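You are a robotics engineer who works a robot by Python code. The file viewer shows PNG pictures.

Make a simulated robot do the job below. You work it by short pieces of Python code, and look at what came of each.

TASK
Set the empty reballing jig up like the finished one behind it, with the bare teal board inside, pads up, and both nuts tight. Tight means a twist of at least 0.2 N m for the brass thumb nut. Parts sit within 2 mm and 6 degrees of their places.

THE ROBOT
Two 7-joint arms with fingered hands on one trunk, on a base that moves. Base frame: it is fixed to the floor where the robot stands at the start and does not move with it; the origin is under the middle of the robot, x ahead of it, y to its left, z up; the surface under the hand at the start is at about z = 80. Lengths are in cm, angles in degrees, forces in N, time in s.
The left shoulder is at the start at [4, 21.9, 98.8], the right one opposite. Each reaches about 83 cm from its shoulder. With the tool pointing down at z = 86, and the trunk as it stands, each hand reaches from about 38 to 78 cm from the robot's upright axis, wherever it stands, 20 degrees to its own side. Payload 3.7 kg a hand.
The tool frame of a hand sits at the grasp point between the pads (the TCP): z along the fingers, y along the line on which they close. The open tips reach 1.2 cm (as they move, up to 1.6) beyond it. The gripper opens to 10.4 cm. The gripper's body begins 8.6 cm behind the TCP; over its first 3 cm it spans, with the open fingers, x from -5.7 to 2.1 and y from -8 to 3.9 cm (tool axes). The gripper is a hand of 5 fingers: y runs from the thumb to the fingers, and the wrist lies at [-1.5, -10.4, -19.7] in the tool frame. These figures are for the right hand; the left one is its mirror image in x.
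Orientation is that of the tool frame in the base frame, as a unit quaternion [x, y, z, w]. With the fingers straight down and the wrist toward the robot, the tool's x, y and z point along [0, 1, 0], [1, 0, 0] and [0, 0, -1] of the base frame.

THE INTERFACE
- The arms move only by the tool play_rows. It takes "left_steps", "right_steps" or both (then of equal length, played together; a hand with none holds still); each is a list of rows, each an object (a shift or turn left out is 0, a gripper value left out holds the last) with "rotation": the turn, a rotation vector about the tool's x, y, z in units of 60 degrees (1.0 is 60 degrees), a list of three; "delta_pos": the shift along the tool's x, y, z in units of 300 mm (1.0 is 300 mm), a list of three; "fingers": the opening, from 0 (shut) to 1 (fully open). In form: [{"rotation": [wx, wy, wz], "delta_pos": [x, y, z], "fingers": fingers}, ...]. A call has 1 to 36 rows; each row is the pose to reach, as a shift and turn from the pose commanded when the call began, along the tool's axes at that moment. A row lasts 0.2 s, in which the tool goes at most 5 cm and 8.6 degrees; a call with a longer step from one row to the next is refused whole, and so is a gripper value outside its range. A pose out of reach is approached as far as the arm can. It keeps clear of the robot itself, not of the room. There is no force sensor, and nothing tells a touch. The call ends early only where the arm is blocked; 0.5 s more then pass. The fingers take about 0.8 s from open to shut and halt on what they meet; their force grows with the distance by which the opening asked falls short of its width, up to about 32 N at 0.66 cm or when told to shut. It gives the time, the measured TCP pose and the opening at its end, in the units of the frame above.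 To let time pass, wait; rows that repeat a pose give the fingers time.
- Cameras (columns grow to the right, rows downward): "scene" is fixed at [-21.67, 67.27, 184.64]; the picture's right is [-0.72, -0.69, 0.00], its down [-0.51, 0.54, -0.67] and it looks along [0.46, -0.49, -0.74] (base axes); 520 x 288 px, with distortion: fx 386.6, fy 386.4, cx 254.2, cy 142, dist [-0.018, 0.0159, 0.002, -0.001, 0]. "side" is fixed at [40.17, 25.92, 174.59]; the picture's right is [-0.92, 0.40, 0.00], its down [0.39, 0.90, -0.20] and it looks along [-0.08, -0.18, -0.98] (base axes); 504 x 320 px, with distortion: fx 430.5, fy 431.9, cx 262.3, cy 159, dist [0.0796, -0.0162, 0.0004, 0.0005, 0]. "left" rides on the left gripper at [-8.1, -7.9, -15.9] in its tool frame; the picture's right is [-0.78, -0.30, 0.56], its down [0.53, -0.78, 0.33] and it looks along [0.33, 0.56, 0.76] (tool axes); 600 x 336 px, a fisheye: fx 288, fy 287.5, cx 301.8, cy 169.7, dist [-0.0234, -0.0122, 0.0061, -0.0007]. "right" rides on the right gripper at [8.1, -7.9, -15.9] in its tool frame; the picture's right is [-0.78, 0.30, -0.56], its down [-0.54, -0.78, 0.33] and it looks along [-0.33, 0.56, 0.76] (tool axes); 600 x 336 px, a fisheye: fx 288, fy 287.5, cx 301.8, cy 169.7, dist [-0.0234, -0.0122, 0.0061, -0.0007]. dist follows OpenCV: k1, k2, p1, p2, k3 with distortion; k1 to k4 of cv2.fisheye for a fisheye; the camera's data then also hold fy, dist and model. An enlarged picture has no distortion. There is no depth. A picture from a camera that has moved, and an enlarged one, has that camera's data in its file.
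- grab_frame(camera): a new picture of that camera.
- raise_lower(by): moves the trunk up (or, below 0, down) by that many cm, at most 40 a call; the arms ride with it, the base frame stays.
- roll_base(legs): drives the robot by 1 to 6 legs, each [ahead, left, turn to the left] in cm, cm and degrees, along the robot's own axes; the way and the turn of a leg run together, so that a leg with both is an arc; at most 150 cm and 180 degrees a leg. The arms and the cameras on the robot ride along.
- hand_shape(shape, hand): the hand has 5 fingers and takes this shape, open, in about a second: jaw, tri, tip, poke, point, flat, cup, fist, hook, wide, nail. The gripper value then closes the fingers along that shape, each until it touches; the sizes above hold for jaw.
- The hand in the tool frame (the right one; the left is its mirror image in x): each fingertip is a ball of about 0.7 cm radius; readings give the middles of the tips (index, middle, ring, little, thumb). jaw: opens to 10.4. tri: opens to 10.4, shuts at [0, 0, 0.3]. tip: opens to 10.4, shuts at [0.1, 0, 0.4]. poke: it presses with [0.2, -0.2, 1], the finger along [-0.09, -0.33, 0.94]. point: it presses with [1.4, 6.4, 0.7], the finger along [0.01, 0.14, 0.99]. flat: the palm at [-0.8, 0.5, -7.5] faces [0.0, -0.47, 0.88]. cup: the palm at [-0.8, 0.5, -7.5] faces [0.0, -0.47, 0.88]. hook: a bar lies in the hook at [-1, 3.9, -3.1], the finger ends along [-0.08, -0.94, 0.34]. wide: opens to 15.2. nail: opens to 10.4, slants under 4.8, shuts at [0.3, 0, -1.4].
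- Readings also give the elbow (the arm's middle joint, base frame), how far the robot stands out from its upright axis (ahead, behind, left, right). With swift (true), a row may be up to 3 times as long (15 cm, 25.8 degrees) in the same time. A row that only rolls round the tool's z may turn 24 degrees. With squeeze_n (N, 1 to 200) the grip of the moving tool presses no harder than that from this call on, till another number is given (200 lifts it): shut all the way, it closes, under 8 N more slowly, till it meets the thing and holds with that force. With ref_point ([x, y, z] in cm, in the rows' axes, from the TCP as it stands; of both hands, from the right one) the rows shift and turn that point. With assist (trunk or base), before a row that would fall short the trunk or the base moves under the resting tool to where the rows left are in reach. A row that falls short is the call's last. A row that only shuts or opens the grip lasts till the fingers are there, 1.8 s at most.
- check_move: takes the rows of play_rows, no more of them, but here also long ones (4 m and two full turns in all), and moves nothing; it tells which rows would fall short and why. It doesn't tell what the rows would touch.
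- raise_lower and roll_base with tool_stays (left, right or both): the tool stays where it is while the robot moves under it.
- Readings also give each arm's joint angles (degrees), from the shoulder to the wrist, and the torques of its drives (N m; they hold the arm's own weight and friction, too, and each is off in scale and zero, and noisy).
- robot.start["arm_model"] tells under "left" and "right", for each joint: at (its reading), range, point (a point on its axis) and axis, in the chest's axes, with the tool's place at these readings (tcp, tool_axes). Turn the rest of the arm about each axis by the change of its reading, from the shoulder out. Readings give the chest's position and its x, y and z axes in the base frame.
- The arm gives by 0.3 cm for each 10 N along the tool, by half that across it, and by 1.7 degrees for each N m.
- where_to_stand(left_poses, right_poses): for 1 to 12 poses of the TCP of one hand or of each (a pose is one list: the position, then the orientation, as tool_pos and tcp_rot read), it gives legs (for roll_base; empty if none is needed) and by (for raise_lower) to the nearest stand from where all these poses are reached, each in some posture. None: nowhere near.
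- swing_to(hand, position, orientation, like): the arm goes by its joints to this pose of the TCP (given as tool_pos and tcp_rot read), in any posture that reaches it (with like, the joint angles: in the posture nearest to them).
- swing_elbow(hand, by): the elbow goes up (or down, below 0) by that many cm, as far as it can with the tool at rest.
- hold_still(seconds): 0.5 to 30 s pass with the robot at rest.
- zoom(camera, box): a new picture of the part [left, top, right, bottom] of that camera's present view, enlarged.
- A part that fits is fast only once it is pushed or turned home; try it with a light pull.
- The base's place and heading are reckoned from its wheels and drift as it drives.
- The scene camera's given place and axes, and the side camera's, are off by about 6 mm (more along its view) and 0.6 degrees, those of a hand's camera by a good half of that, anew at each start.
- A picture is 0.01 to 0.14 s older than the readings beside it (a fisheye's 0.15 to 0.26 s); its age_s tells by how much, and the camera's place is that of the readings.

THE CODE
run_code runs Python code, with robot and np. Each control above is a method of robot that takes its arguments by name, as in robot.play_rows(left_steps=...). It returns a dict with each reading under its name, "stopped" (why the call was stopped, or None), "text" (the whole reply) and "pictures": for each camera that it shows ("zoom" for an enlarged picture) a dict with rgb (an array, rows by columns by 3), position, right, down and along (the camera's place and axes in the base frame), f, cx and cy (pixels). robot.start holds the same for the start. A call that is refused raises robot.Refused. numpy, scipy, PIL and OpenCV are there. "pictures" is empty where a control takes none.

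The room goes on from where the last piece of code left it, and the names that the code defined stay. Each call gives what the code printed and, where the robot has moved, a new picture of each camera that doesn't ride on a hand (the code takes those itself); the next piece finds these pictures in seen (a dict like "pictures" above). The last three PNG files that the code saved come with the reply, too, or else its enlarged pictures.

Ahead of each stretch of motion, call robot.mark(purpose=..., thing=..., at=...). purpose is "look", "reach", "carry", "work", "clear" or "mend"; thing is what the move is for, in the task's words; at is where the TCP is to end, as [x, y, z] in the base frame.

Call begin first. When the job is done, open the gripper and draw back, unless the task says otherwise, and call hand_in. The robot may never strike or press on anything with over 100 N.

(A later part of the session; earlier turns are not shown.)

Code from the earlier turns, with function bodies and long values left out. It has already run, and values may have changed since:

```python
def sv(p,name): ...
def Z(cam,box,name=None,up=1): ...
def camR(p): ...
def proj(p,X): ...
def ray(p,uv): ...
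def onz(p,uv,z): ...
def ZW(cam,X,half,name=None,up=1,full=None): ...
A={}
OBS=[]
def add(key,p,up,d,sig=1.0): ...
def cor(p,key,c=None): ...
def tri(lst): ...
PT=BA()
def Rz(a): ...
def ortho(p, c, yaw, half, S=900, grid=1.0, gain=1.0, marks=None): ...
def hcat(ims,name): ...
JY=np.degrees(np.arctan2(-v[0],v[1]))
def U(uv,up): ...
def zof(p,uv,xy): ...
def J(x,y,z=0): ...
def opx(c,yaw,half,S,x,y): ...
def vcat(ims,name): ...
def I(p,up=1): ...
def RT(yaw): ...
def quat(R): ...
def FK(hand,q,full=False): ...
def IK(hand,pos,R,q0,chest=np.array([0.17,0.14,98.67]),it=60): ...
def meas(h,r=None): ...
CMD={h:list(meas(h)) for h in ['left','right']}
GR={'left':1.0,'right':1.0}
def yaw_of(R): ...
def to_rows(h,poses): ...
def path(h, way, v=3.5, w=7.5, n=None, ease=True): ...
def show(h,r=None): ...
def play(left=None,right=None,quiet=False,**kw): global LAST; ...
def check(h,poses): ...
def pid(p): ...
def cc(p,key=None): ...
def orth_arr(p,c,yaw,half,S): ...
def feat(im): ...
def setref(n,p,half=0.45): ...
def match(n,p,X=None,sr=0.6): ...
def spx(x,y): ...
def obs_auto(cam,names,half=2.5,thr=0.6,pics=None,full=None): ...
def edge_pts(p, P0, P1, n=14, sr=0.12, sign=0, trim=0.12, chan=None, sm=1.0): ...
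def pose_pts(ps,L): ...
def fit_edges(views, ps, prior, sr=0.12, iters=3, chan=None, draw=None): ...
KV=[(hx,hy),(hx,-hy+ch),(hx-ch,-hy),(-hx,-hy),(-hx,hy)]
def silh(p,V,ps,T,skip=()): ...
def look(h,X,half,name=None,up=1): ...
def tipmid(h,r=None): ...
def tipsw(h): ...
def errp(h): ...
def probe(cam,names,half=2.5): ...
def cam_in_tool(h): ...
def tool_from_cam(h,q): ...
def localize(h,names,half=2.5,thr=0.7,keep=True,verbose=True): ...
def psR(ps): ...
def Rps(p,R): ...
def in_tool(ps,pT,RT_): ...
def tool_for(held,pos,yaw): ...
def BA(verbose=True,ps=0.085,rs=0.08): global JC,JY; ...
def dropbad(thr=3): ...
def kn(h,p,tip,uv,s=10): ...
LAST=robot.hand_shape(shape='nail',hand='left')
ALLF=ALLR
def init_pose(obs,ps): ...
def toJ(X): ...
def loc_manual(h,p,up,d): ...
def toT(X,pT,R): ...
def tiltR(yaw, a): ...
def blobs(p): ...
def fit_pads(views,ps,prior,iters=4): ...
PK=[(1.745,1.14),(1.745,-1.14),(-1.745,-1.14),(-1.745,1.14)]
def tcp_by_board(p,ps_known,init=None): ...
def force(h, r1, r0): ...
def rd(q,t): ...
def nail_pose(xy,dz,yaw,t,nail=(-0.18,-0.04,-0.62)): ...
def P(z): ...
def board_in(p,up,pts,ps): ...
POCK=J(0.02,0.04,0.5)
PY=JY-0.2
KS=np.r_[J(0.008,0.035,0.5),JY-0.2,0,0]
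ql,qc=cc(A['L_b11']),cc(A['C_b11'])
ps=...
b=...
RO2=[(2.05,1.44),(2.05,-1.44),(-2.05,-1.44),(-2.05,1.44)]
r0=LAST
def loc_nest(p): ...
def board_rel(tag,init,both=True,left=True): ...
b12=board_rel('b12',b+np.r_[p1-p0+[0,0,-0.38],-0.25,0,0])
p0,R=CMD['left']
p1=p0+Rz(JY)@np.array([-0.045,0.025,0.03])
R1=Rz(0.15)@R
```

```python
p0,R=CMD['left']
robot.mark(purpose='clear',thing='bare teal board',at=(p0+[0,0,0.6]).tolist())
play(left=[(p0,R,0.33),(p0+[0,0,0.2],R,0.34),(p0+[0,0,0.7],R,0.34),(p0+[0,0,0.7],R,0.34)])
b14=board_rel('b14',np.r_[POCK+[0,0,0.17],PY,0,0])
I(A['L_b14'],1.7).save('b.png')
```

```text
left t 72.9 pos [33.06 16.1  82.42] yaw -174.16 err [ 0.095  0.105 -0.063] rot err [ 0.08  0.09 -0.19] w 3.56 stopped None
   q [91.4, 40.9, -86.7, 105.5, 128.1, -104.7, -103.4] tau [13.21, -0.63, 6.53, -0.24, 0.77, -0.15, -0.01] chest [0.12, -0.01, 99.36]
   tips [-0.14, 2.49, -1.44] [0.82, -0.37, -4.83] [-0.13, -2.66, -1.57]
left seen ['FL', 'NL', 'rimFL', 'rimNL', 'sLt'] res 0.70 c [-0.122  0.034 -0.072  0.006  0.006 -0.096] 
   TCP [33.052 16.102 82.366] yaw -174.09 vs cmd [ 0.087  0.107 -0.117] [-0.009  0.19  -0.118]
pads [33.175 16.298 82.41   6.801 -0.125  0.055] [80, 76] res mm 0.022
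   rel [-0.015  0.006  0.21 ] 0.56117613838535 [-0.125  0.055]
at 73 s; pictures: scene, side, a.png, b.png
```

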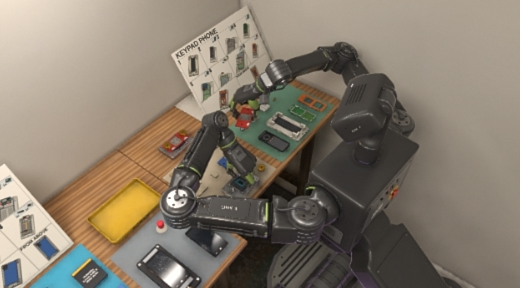

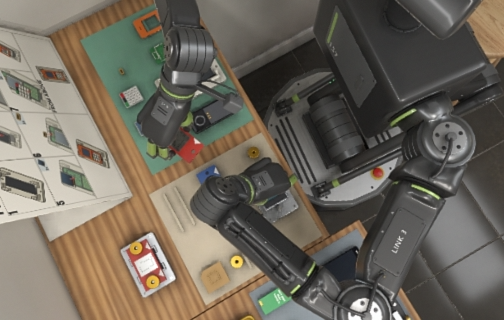

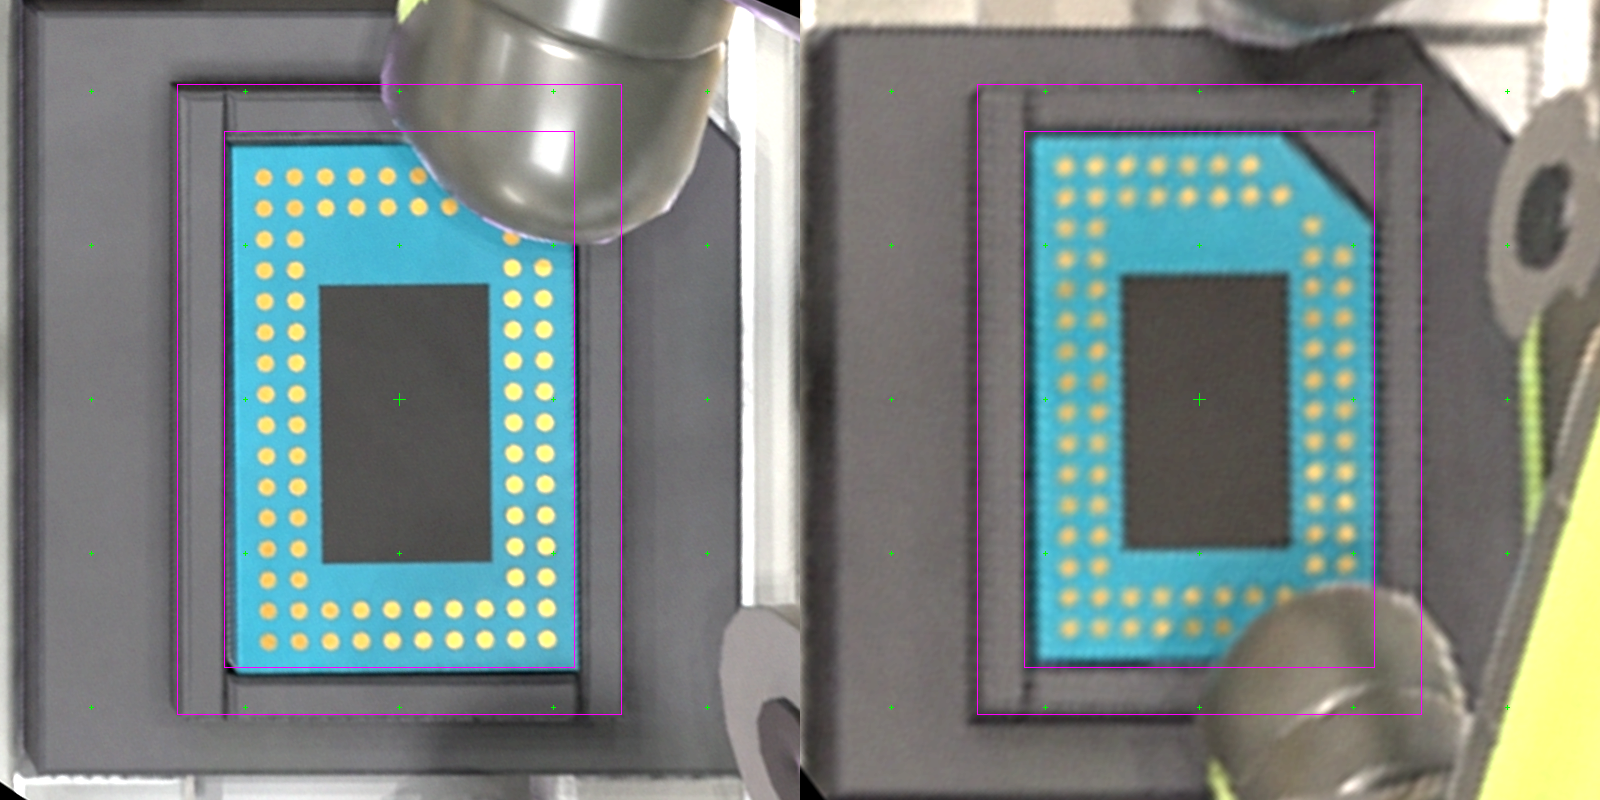

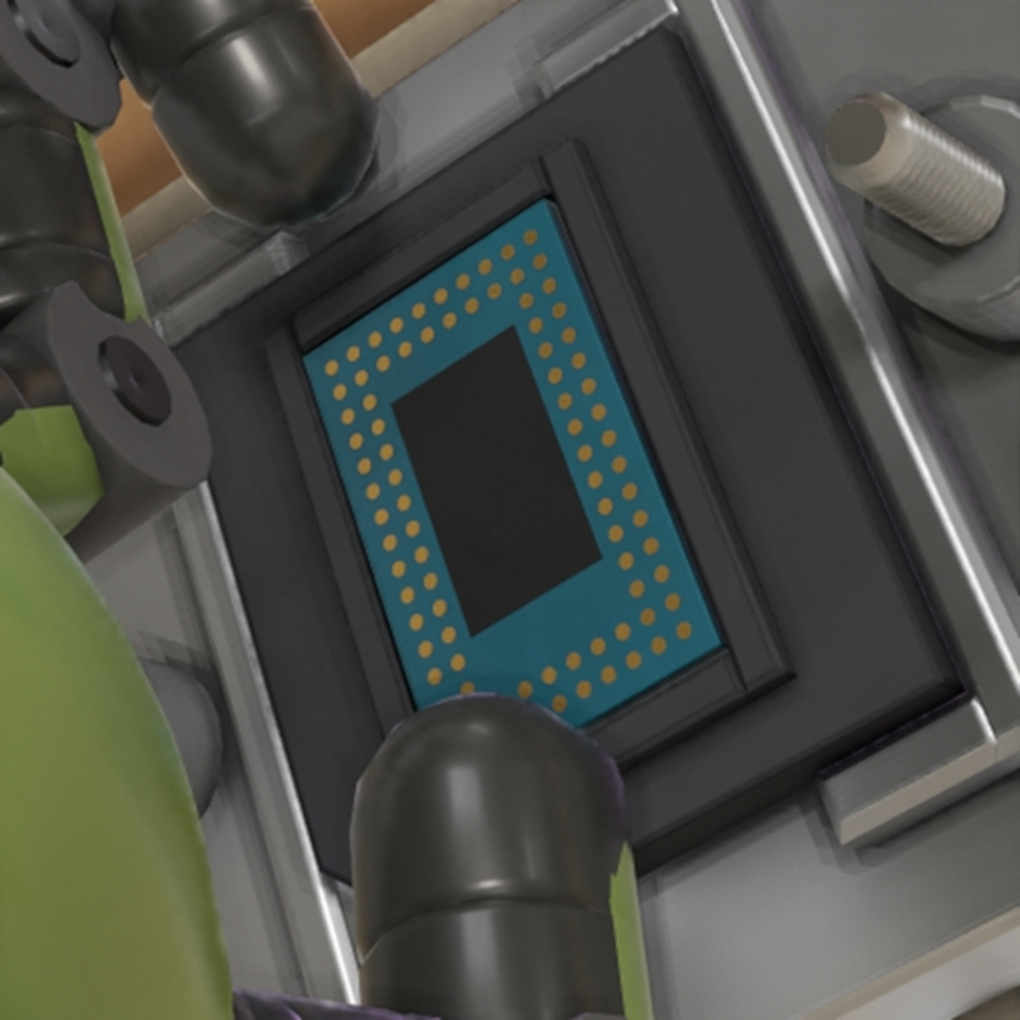

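```python
SC=(PT['rhL']+PT['rhR'])/2; v=PT['rhL']-PT['rhR']; SY=np.degrees(np.arctan2(-v[0],v[1])); print(SC,SY,np.linalg.norm(v))
ortho(cc(A['R_s1']),SC,SY,(2.8,5.2),1560,gain=1.3).save('a.png')
pTr,RTr=localize('right',['FR','NR','bhL','bhR','ftL','ftR','fNL','fNR'])
A['R_s4']=look('right',pTr+RTr@np.array([1,0,0.1]),5,'b.png',1.7)
```

```text
[52.697 11.369 81.507] 6.324424630805305 7.569772141080823
right seen ['FR', 'NR', 'bhL', 'bhR', 'ftL', 'ftR', 'fNL', 'fNR'] res 0.21 c [-0.003  0.041 -0.016 -0.039 -0.013 -0.043] 
   TCP [46.46  0.46 92.  ] yaw 28.73 vs cmd [-0.04 -0.04 -0.  ] [-0.075 -0.466 -0.275]
at 73 s; pictures: a.png, b.png
```

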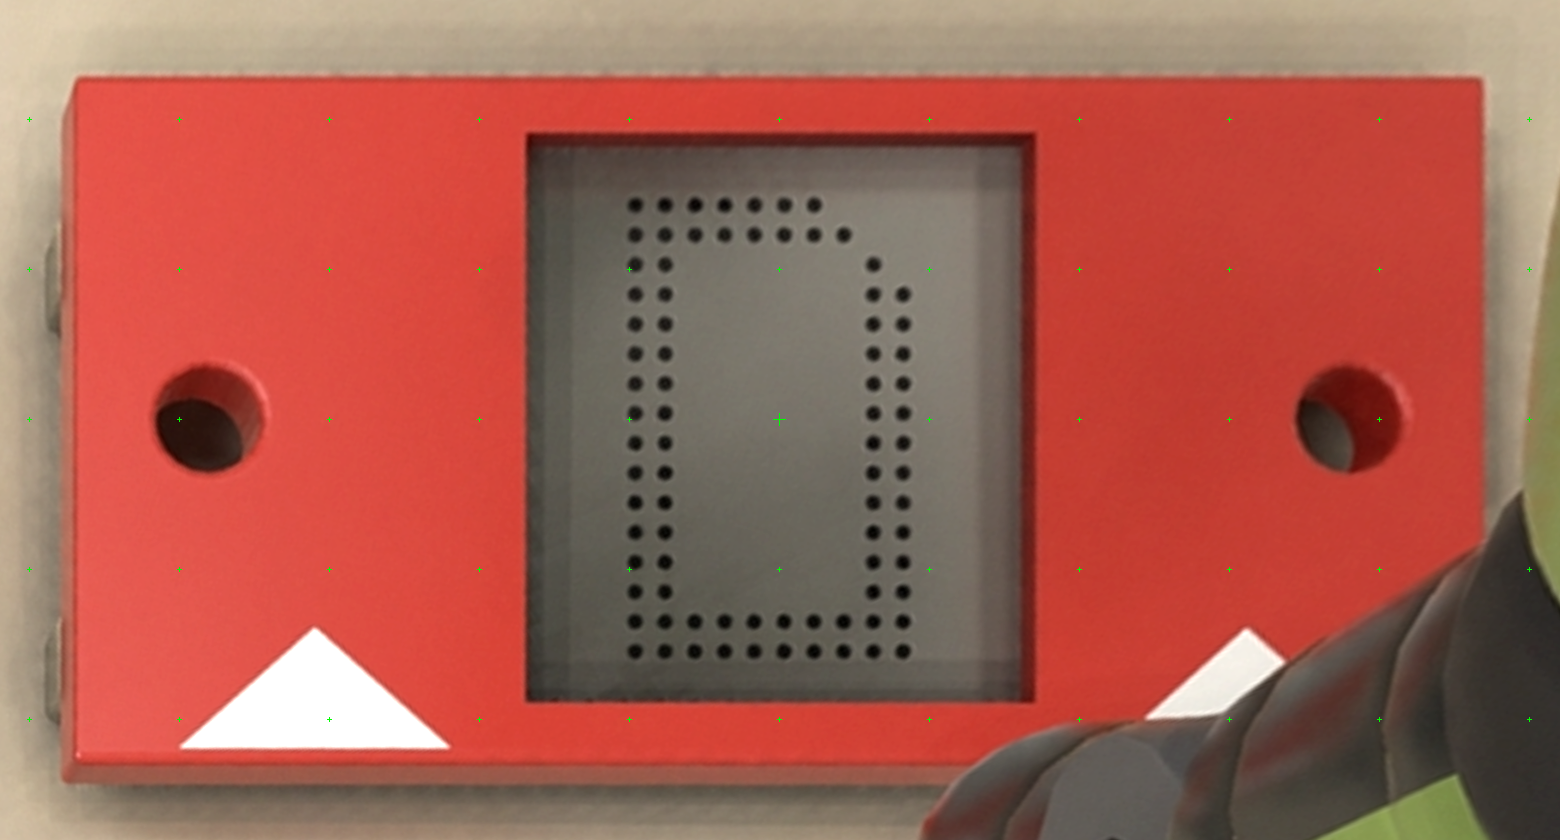

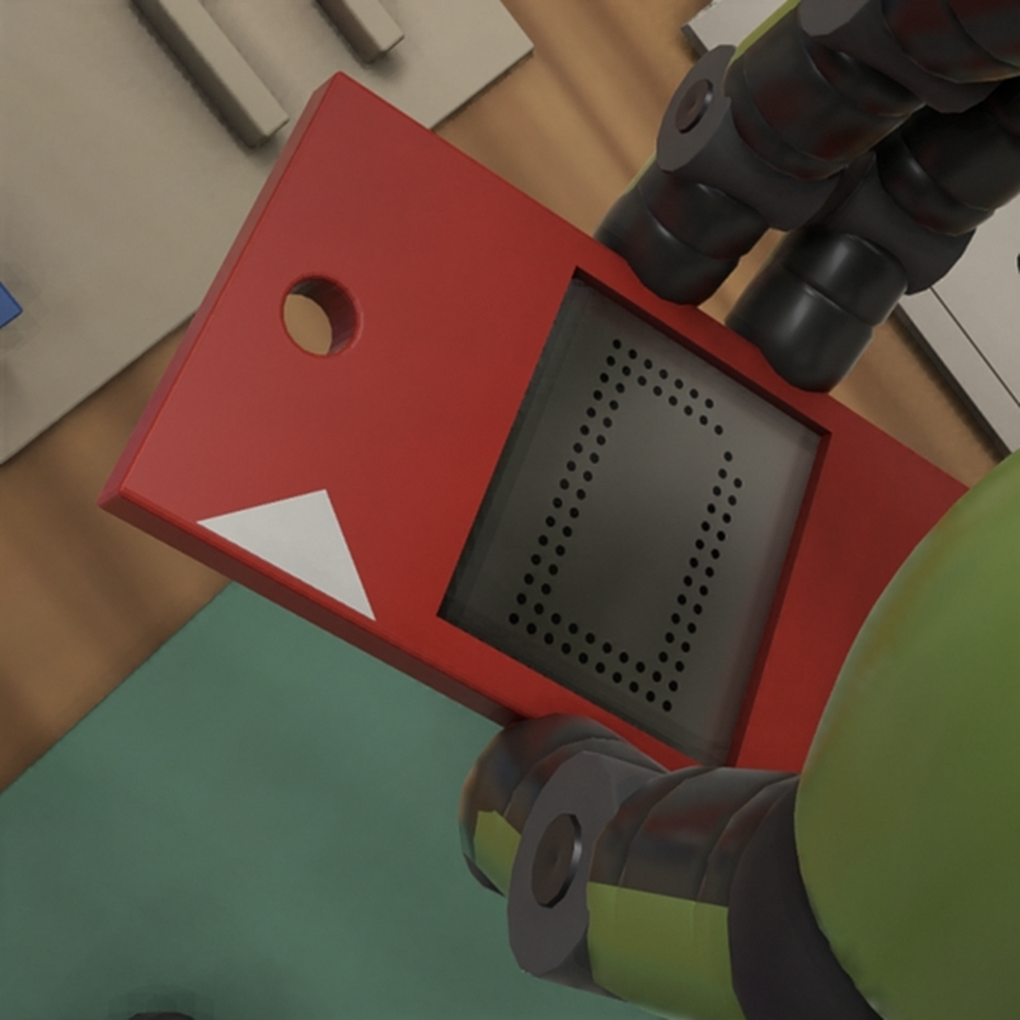

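```python
def sg(a,b): return ((*a,0),(*b,0))
TRI_L=[(-1.395,3.11),(-2.2,4.01),(-2.2,2.2)]; TRI_R=[(x,-y) for x,y in TRI_L]
S_TL=[sg(TRI_L[i],TRI_L[(i+1)%3]) for i in range(3)]; S_TR=[sg(TRI_R[i],TRI_R[(i+1)%3]) for i in range(3)]
S_W=[sg((1.9,1.7),(1.9,-1.7)),sg((1.9,-1.7),(-1.9,-1.7)),sg((-1.9,-1.0),(-1.9,1.7)),sg((-1.9,1.7),(1.9,1.7))]
S_F=[sg((2.28,4.69),(2.28,1.8)),sg((2.28,-1.8),(2.28,-3.4))]
q=cc(A['R_s4'])
ps=init_pose([(q,(*L,0),U(uv,1.7)) for L,uv in [(TRI_L[0],(326,490)),(TRI_L[1],(197,522)),(TRI_L[2],(375,619)),((1.9,1.7),(576,265)),((1.9,-1.7),(831,434)),((-1.9,1.7),(437,614)),((0,3.8),(322,315))]],np.r_[pTr,29,0,0])
s4=fit_edges([(q,S_TL+S_W+S_F)],ps,[1,1,1,5,5,5],sr=0.05)
HS=in_tool(s4,pTr,RTr); print(HS)
STUD=(PT['sL']+PT['sR'])/2; v=PT['sL']-PT['sR']; STY=np.degrees(np.arctan2(-v[0],v[1])); print(toJ(STUD),STY)
ph,Rh=tool_for(HS,STUD+[0,0,0.55+0.6],JY); print(ph,yaw_of(Rh),Rh)
CMD['right']=[pTr.copy(),RTr.copy()]
NB=PT['nB'].copy()
CMD['left'][0]=CMD['left'][0]+[0.09,0.1,-0.05]
pl=path('left',[(CMD['left'][0]+[0.2,0.3,2.6],RT(-171),0.36),([39,22,87],RT(-125),0.4),([NB[0],NB[1],85.5],RT(-84),0.42)],w=7.5)
pr=path('right',[([42,7,90],RT(18),0),(ph+[0.3,-0.8,2.5],Rh,0),(ph,Rh,0)],v=2.5)
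print(len(pl),len(pr))
check('left',pl)
```

```text
init [46.37   0.439 91.926 28.547  0.085  0.379] 1.0615953186082265
fit [46.342  0.446 91.968 28.567  0.11   0.429] n 126 med res mm 0.02
(array([ 0.044, -0.111,  0.031]), array([[-0.003,  1.   , -0.007],
       [ 1.   ,  0.003,  0.014],
       [ 0.014, -0.007, -1.   ]]))
[-0.013  0.037  2.227] 6.3840542475546345
[33.272 16.256 85.109] 6.600739074757809 [[-0.115  0.993  0.015]
 [ 0.993  0.115 -0.005]
 [-0.007  0.014 -1.   ]]
14 11
every row is in reach
left fingertips at the last pose, as now bent (base frame): [[45.6, 23.8, 86.8], [46.4, 26.8, 90.3], [47.9, 27.4, 91.4], [49.1, 27.4, 92.0], [45.2, 28.9, 87.0]]
at 73 s; pictures: scene, side
```

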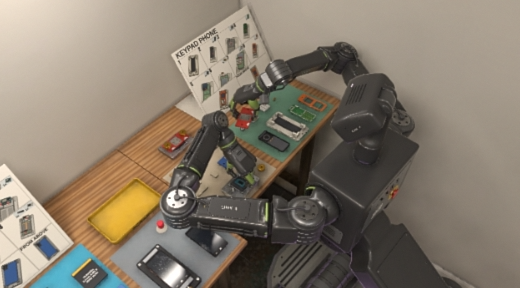

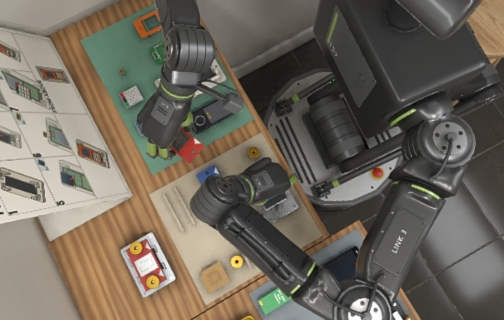

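```python
pr=[(CMD['right'][0],CMD['right'][1],0.0)]*7+pr; pr+=[pr[-1]]*2
pl+=[pl[-1]]*(len(pr)-len(pl))
robot.mark(purpose='carry',thing='red stencil onto the studs',at=ph.tolist())
r=play(left=pl,right=pr); print(r['right_elbow'],r['stands out'])
JF=['FL','FR','NL','NR']
pTr,RTr=localize('right',JF+['bhL','bhR','ftL','ftR','fNL','fNR'])
pT,RTl=localize('left',JF+['bhL','bhR','ftL','ftR','fNL','fNR'])
A['R_s5']=look('right',STUD+[0,0.5,0.5],6,'a.png',1.7)
A['L_s5']=look('left',STUD+[0,0,0.5],6,'b.png',1.7)
A['C_s5']=look('scene',STUD+[0,0,0.5],6,'c.png',2.4)
```

```text
left t 77.1 pos [45.52 26.52 85.44] yaw -84.04 err [ 0.058  0.074 -0.06 ] rot err [ 0.34  0.13 -0.04] w 4.38 stopped None
   q [97.0, 63.5, -88.3, 93.2, 123.4, -76.2, -55.7] tau [11.95, -0.46, 7.67, -0.44, 0.65, 0.43, -0.06] chest [0.02, 0.2, 99.27]
   tips [-0.06, 2.92, -1.37] [0.82, -0.37, -4.83] [-0.2, -2.95, -1.52]
right t 77.1 pos [33.04 16.09 85.38] yaw 6.90 err [-0.232 -0.166  0.271] rot err [-0.14  0.17  0.3 ] w 4.04 stopped None
   q [108.6, -11.2, -91.1, 105.5, -109.0, 93.9, -70.1] tau [10.95, 2.76, 7.21, -2.77, -0.99, 0.14, -0.14] chest [0.02, 0.2, 99.27]
   tips [0.98, 2.73, 0.38] [-0.9, 2.71, 0.37] [0.04, -2.76, 0.27]
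[33.11, -14.15, 109.28] [52.1, 42.6, 56.1, 28.0]
right seen ['FL', 'NL', 'ftR', 'fNR'] res 0.42 c [-0.084 -0.03  -0.006  0.044 -0.038 -0.127] 
   TCP [33.207 16.154 85.178] yaw 6.64 vs cmd [-0.065 -0.102  0.069] [-0.035  0.014  0.034]
left seen ['FL', 'NL', 'bhL', 'bhR'] res 0.19 c [-0.061 -0.064  0.065 -0.063  0.008 -0.021] 
   TCP [45.594 26.358 85.431] yaw -84.00 vs cmd [ 0.132 -0.088 -0.069] [0.173 0.082 0.002]
at 77 s; pictures: scene, side, a.png, b.png, c.png
```

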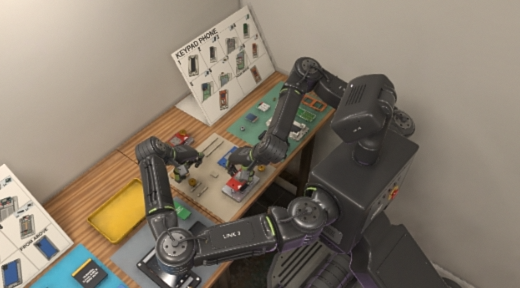

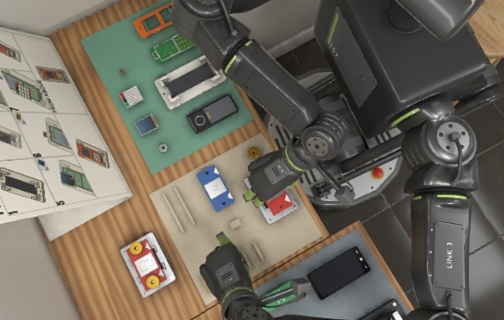

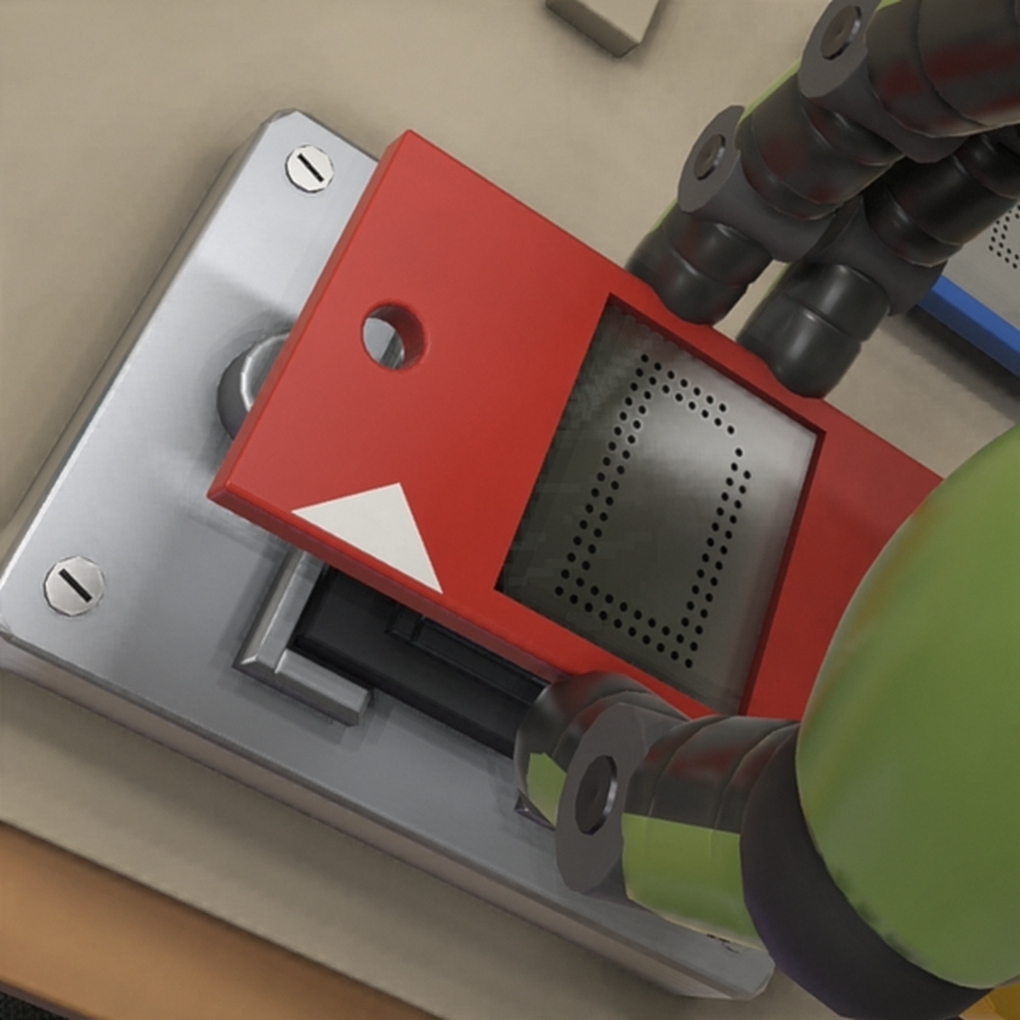

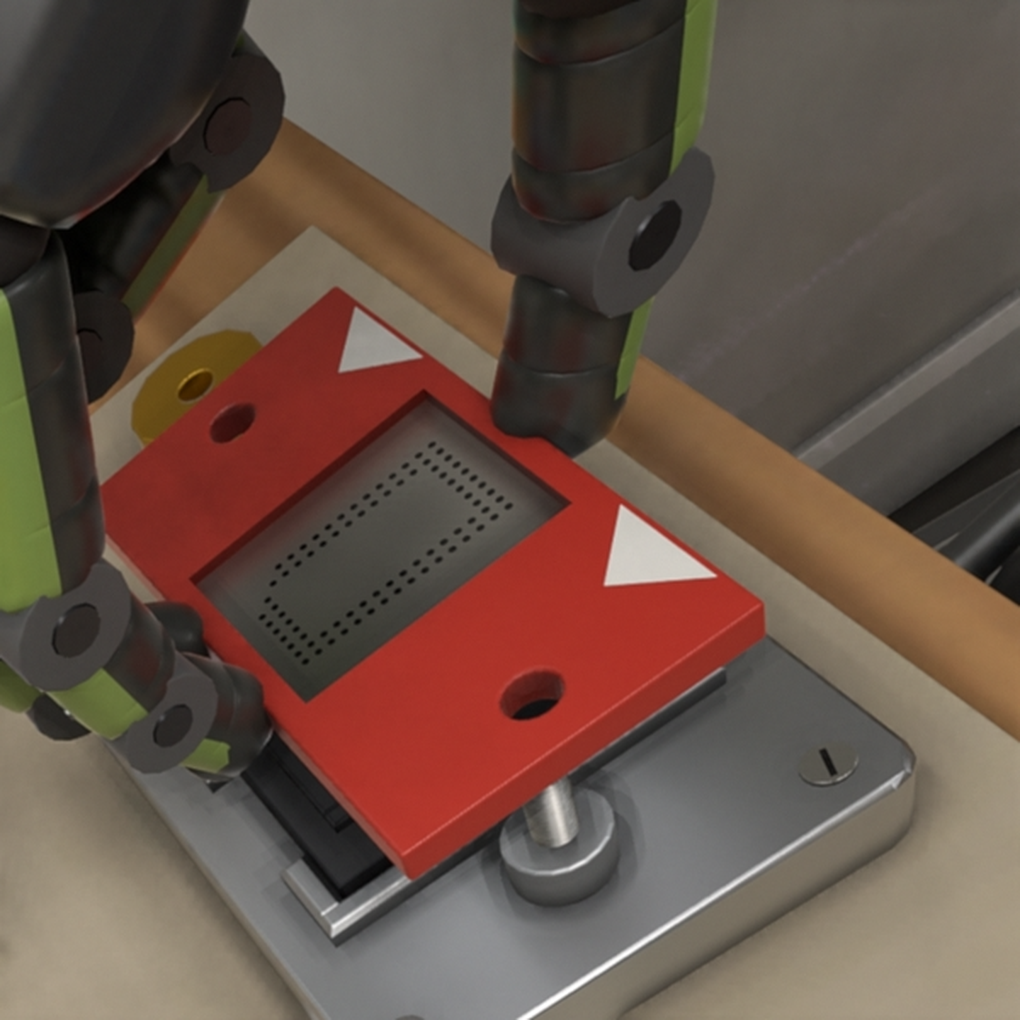

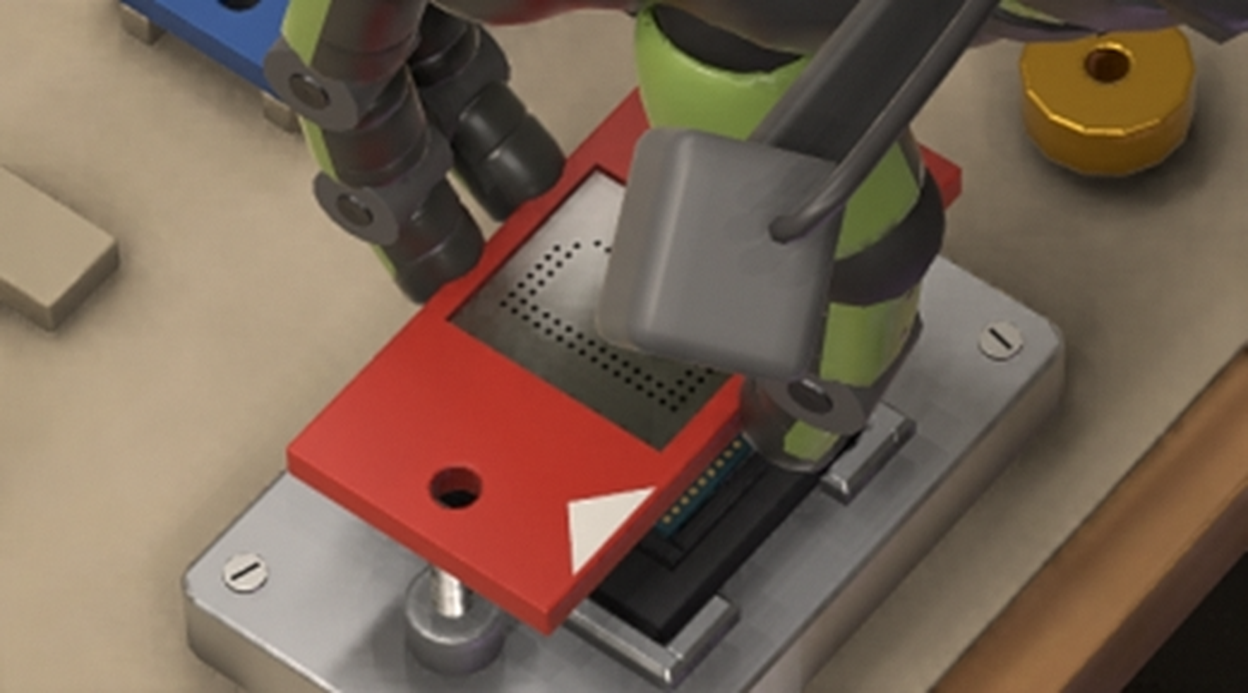

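```python
S_WL=[sg((1.9,1.7),(1.9,-1.7)),sg((1.9,-1.7),(-1.9,-1.7)),sg((-1.9,-1.7),(-1.9,1.7)),sg((-1.9,1.7),(1.9,1.7))]
def sten_fit(tag,init,draw=None):
    qr,ql,qc=cc(A['R_'+tag]),cc(A['L_'+tag]),cc(A['C_'+tag])
    V=[(qr,S_TL+S_W+S_F),(ql,S_TL+S_TR+S_WL),(qc,S_TL+[sg((-1.9,1.7),(1.9,1.7)),sg((2.28,4.69),(2.28,1.8))])]
    a=fit_edges(V[:1],init,[1,1,1,5,5,5],sr=0.08); b=fit_edges(V[1:2],a,[1,1,1,5,5,5],sr=0.1); c=fit_edges(V,a,[1,1,1,5,5,5],sr=0.08,draw=draw)
    for s in (a,b,c):
        H=pose_pts(s,[(0,3.8,-0.55),(0,-3.8,-0.55)]); print('   holes-studs',Rz(JY).T@(H[0]-PT['sL']),Rz(JY).T@(H[1]-PT['sR']),s[3]-STY)
    return c
s5=sten_fit('s5',Rps(pTr+RTr@HS[0],RTr@HS[1]))
```

```text
fit [33.097 16.178 85.148  6.868 -0.008  0.036] n 126 med res mm 0.02
fit [33.058 16.16  85.133  6.805 -0.089  0.001] n 140 med res mm 0.03
fit [33.072 16.192 85.174  6.796  0.027 -0.057] n 336 med res mm 0.06
   holes-studs [-0.105 -0.103  0.672] [-0.041 -0.1    0.67 ] 0.4834818761938573
   holes-studs [-0.142 -0.117  0.652] [-0.086 -0.114  0.66 ] 0.42102587955320203
   holes-studs [-0.122 -0.086  0.7  ] [-0.068 -0.083  0.693] 0.41150973709275185
at 77 s; pictures: none, as the robot has not moved
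```

```python
p0,R=CMD['right']; d=Rz(JY)@np.array([0.095,0.09,0]); p1=p0+d; R1=Rz(-0.42)@R; r0=LAST
robot.mark(purpose='carry',thing='red stencil onto the studs',at=(p1-[0,0,1.95]).tolist())
play(right=[(p1-[0,0,z],R1,0.0) for z in (0.2,0.5,0.8,1.05,1.05)]); print('F',force('right',LAST,r0))
def shots(tag):
    localize('right',JF+['ftR','fNR'],verbose=False); localize('left',JF+['bhL','bhR'],verbose=False)
    A['R_'+tag]=look('right',STUD+[0,0.5,0],6); A['L_'+tag]=look('left',STUD,6,'b.png',1.5); A['C_'+tag]=look('scene',STUD,6)
shots('s6'); s6=sten_fit('s6',s5+np.r_[d+[0,0,-1.05],-0.42,0,0])
```

```text
right t 78.5 pos [33.26 16.22 84.13] yaw 6.33 err [-0.097 -0.136  0.071] rot err [-0.06  0.25  0.14] w 4.04 stopped None
   q [107.6, -11.7, -92.6, 105.3, -110.1, 93.3, -69.0] tau [11.02, 2.99, 6.78, -2.69, -0.99, 0.08, -0.08] chest [0.02, 0.2, 99.27]
   tips [0.98, 2.73, 0.38] [-0.9, 2.71, 0.37] [0.04, -2.76, 0.27]
F [-0.477 -0.379  0.895]
fit [33.151 16.305 83.964  6.588 -0.057  0.085] n 126 med res mm 0.02
fit [33.11  16.265 83.983  6.524 -0.086  0.075] n 140 med res mm 0.03
fit [33.125 16.316 84.028  6.44   0.142  0.391] n 331 med res mm 0.09
   holes-studs [-0.02   0.016 -0.515] [ 0.007  0.019 -0.51 ] 0.20422176742362996
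   holes-studs [-0.06  -0.019 -0.498] [-0.042 -0.016 -0.49 ] 0.13947074246082902
   holes-studs [-0.037  0.032 -0.438] [-0.03   0.035 -0.46 ] 0.055712943147558036
at 79 s; pictures: scene, side, b.png
```

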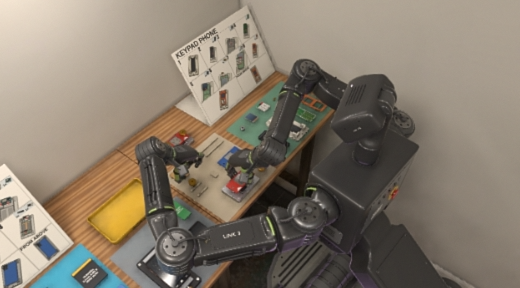

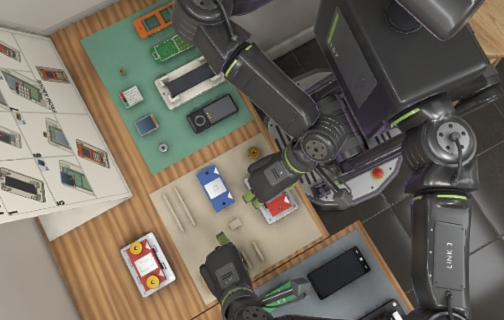

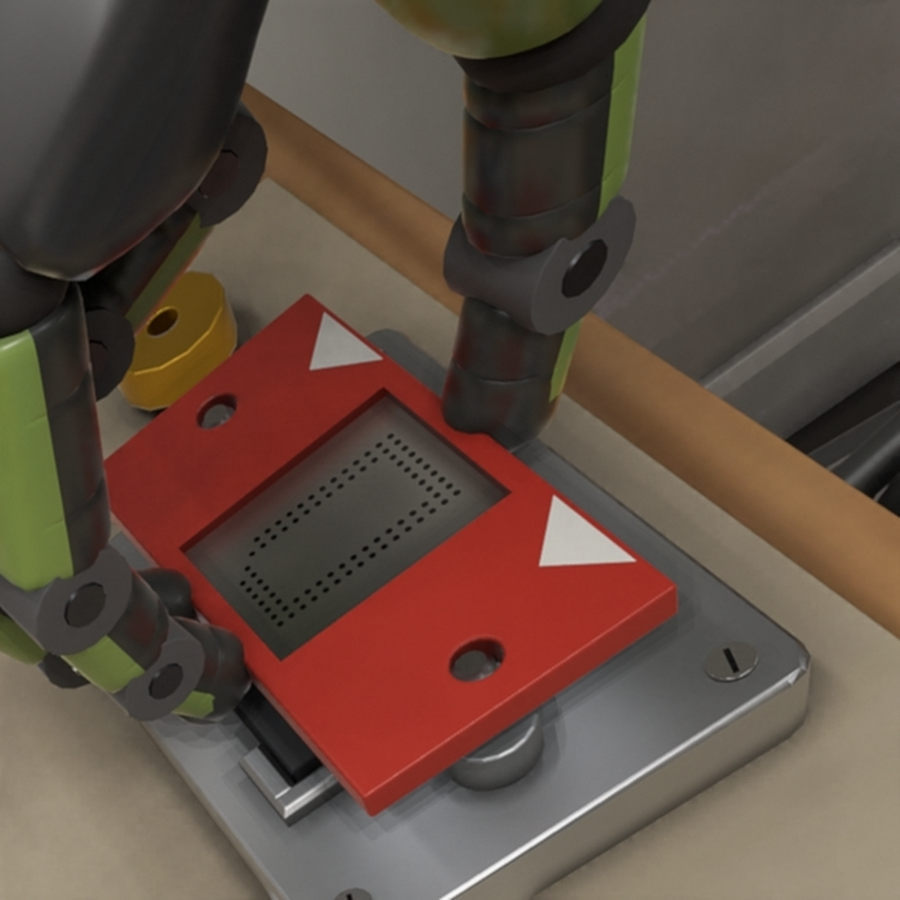

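```python
p0,R=CMD['right']; p1=p0+Rz(JY)@np.array([0.03,-0.02,0]); r0=LAST
play(right=[(p1-[0,0,z],R,0.0) for z in (0.35,0.65,0.85)]); print('F',force('right',LAST,r0))
p2=CMD['right'][0]
robot.mark(purpose='clear',thing='red stencil',at=[53,0,102])
play(right=[(p2,R,0.55),(p2+[0,0,0.4],R,0.56),(p2+[0,0,1.5],R,0.58)])
pr=path('right',[(p2+[1,-0.7,5.5],RT(8),0.6),([44,7,96],RT(15),0.6),([53,0,102],RT(20),0.6)],v=3.5); pr+=[pr[-1]]
r=play(right=pr); print(r['right_elbow'],r['stands out'])
localize('right',JF+['bhL','bhR','ftL','ftR','fNL','fNR']); pT,RTl=localize('left',JF+['bhL','bhR'])
A['S_s7']=look('side',STUD,6,'a.png',2);A['L_s7']=look('left',STUD-[0,0,1],6,'b.png',1.5);A['C_s7']=look('scene',STUD-[0,0,1],6,'c.png',2)
V=[(cc(A['S_s7']),S_TL+S_TR+S_WL),(cc(A['L_s7']),S_TL+S_TR+S_WL),(cc(A['C_s7']),S_TL+S_TR)]
s7=fit_edges(V,np.r_[STUD[:2],83.0,STY,0,0],[1,1,1,5,5,5],sr=0.15); print(toJ(s7[:3]),s7[3]-JY, 'finished:',PT['ftL'][2]-PT['fNL'][2])
```

```text
right t 79.4 pos [33.27 16.18 83.43] yaw 6.17 err [-0.119 -0.16   0.221] rot err [-0.21  0.08 -0.02] w 4.04 stopped None
   q [107.0, -12.0, -93.6, 105.3, -110.8, 92.9, -68.5] tau [11.19, 2.26, 6.73, -2.39, -1.17, 0.12, -0.08] chest [0.01, 0.2, 99.27]
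   tips [0.98, 2.73, 0.38] [-0.9, 2.71, 0.37] [0.04, -2.76, 0.27]
F [-0.465 -0.171 -0.292]
right t 81.2 pos [33.4  16.29 84.87] yaw 6.17 err [ 0.011 -0.05   0.161] rot err [-0.21  0.08 -0.02] w 5.86 stopped None
   q [108.3, -11.7, -91.8, 104.7, -109.3, 93.6, -69.7] tau [10.53, 2.86, 6.45, -2.86, -1.0, 0.09, -0.11] chest [0.02, 0.2, 99.27]
   tips [0.87, 3.69, 0.32] [-0.78, 3.71, 0.47] [-0.04, -3.74, 0.33]
right t 83.9 pos [ 53.05  -0.01 101.95] yaw 20.36 err [ 0.05 -0.01 -0.05] rot err [-0.07 -0.09  0.36] w 6.09 stopped None
   q [114.2, 18.9, -81.9, 82.6, -95.5, 82.2, -134.1] tau [14.2, -0.53, 6.6, -2.74, -0.81, -0.73, -0.05] chest [0.04, 0.22, 99.2]
   tips [0.87, 3.79, 0.41] [-0.79, 3.73, 0.47] [0.0, -3.94, 0.24]
[31.63, -30.56, 112.15] [60.2, 42.6, 56.1, 37.0]
right seen ['FL', 'FR', 'NR', 'bhL', 'bhR', 'ftL', 'ftR', 'fNL', 'fNR'] res 0.33 c [-0.074  0.058 -0.063 -0.022  0.083 -0.006] 
   TCP [ 53.106   0.078 101.885] yaw 20.26 vs cmd [ 0.106  0.078 -0.115] [ 0.008 -0.044  0.262]
left seen ['FL', 'FR', 'NL', 'NR', 'bhL', 'bhR'] res 0.59 c [-0.045 -0.071  0.057 -0.067  0.041 -0.014] 
   TCP [45.586 26.366 85.438] yaw -83.97 vs cmd [ 0.124 -0.08  -0.062] [0.145 0.054 0.029]
fit [33.225 16.309 83.029  6.435  0.036  0.023] n 364 med res mm 0.06
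[0.056 0.052 1.329] -0.005377216813866603 finished: 1.3728066585401422
at 84 s; pictures: scene, side, a.png, b.png, c.png
```

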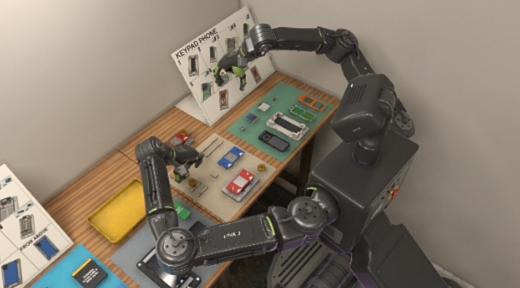

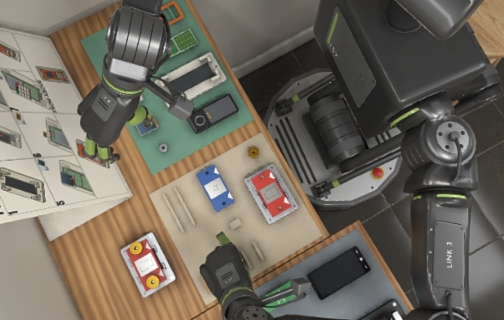

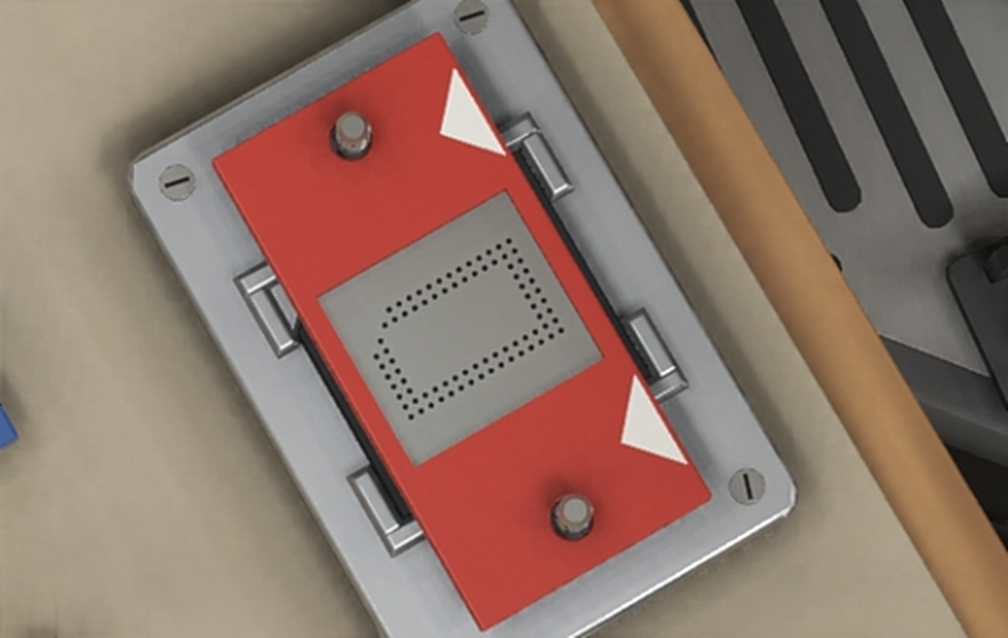

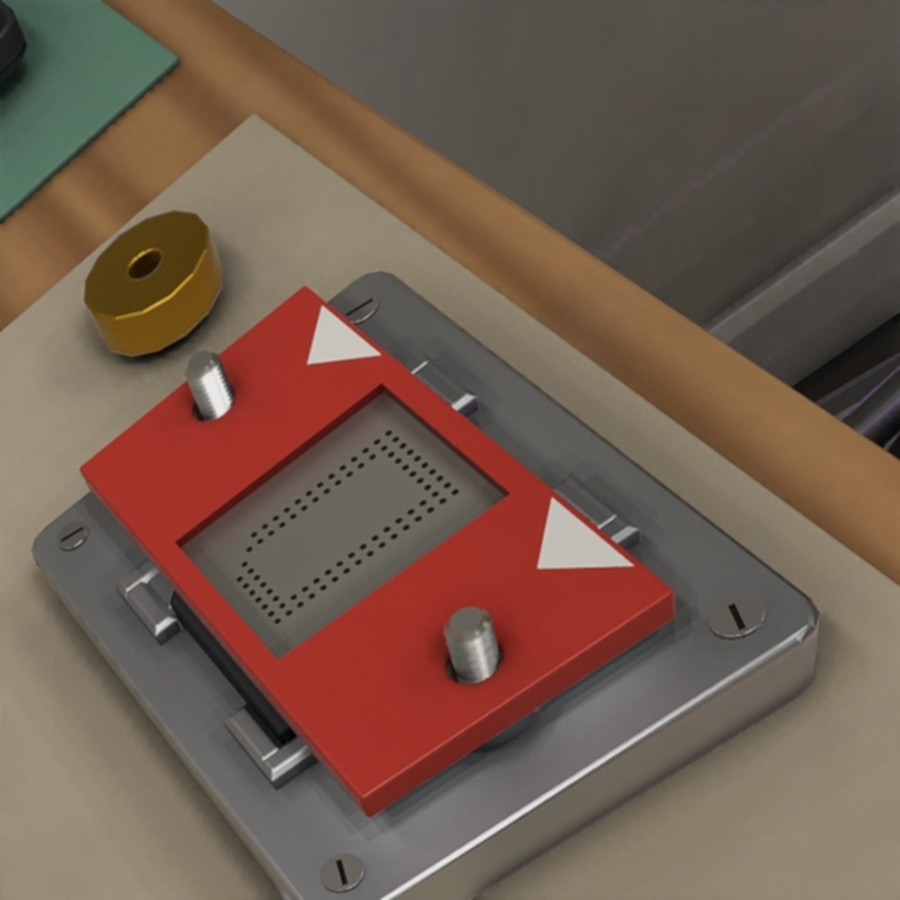

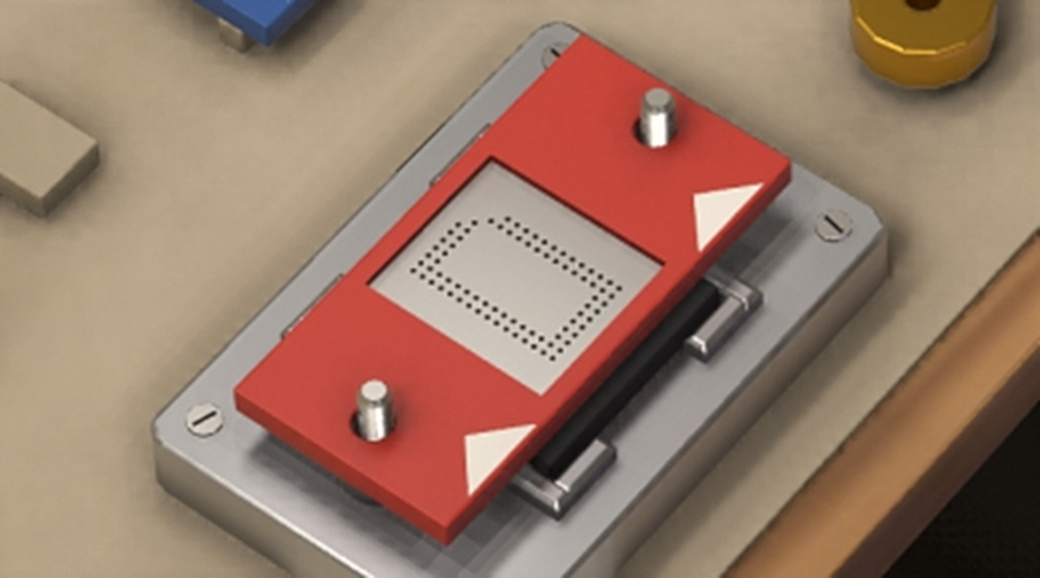

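```python
CMD['left'][0]=pT.copy()
A['L_n1']=look('left',NB,3)
circ=lambda r,n=28:[(r*np.cos(a),r*np.sin(a)) for a in np.arange(n)*2*np.pi/n]
hcat([ortho(cc(A['L_n1']),PT['nB'],0,2.2,700,marks=[circ(1.29),circ(0.37)]),ortho(cc(A['S_nB']),PT['nB'],0,2.2,700,marks=[circ(1.29),circ(0.37)])],'a.png')
print(PT['nB'],PT['nA'])
robot.mark(purpose='reach',thing='first brass thumb nut',at=[NB[0],NB[1],81.6])
LAST=robot.hand_shape(shape='tri',hand='left'); GR['left']=1.0; show('left')
```

```text
[45.462 26.446 81.709] [33.062  6.404 81.688]
left t 84.8 pos [45.53 26.53 85.44] yaw -84.04 err [-0.056  0.164  0.002] rot err [ 0.34  0.13 -0.04] w 9.37 stopped None
   q [97.0, 63.7, -88.3, 93.2, 123.5, -76.2, -55.8] tau [11.88, -1.21, 7.57, -0.06, 0.69, 0.46, 0.0] chest [0.04, 0.23, 99.2]
   tips [-0.79, 5.82, 0.37] [0.9, 5.19, 0.43] [-0.1, -5.76, 0.24]
at 85 s; pictures: scene, side, a.png
```

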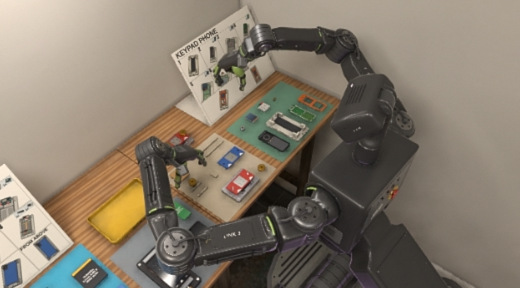

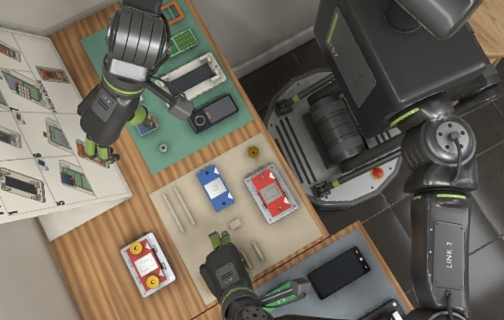

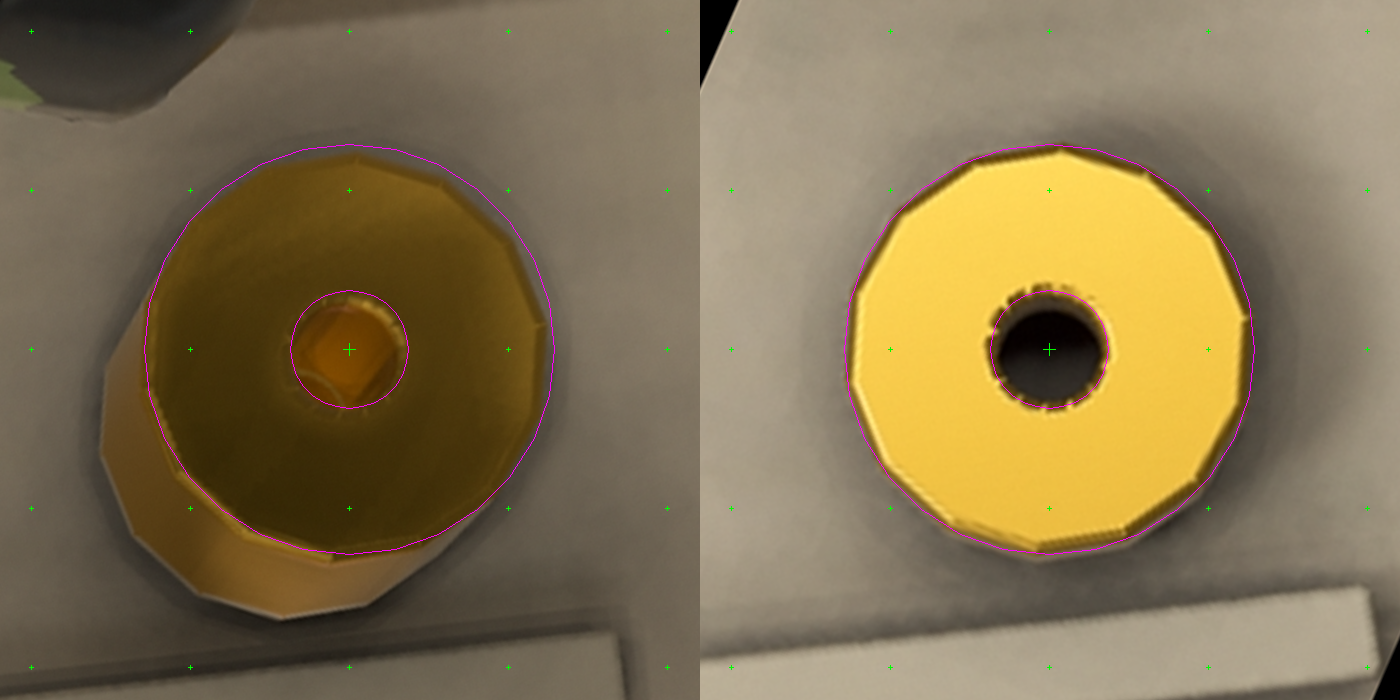

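```python
R=RT(-71); AX=np.array([0.02,0.08,0])
p1=np.r_[NB[:2],81.52]-R@AX
pl=path('left',[(p1+[0,0,2.0],R,0.38),(p1,R,0.36)],v=1.5); r0=LAST
play(left=pl+[(p1,R,0.36)]); print('F',force('left',LAST,r0))
play(left=[(p1,R,0.0)],squeeze_n=12); print('F',force('left',LAST,r0))
pT,RTl=localize('left',JF+['bhL','bhR'])
A['L_n2']=look('left',NB,3.2,'a.png',1.7); A['C_n2']=look('scene',NB,3.2,'b.png',2)
```

```text
left t 89.3 pos [45.4  26.42 81.76] yaw -71.25 err [-0.017 -0.095  0.24 ] rot err [ 0.32  0.17 -0.24] w 3.59 stopped None
   q [93.4, 68.1, -90.2, 100.5, 116.1, -64.8, -43.8] tau [11.23, -0.55, 7.53, 0.0, 0.48, 0.57, -0.02] chest [0.03, 0.23, 99.2]
   tips [-1.05, 2.61, 0.33] [0.87, 2.5, 0.43] [0.02, -2.65, 0.24]
F [-0.917  0.016  1.291]
left t 90.8 pos [45.39 26.45 81.74] yaw -71.13 err [-0.027 -0.065  0.22 ] rot err [ 0.32  0.17 -0.13] w 1.91 stopped None
   q [93.4, 68.1, -90.2, 100.5, 116.1, -64.8, -43.8] tau [10.83, -0.26, 7.61, 0.09, 0.54, 0.68, 0.01] chest [0.03, 0.23, 99.2]
   tips [-0.92, 1.66, 0.4] [0.87, 1.54, 0.44] [-0.06, -1.68, 0.27]
F [-1.216  0.768  1.817]
left seen ['FL', 'FR', 'NL', 'bhL', 'bhR'] res 0.32 c [ 0.048 -0.079  0.124  0.034 -0.027 -0.041] 
   TCP [45.421 26.427 81.566] yaw -71.22 vs cmd [ 0.004 -0.087  0.046] [ 0.221  0.222 -0.222]
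at 91 s; pictures: scene, side, a.png, b.png
```

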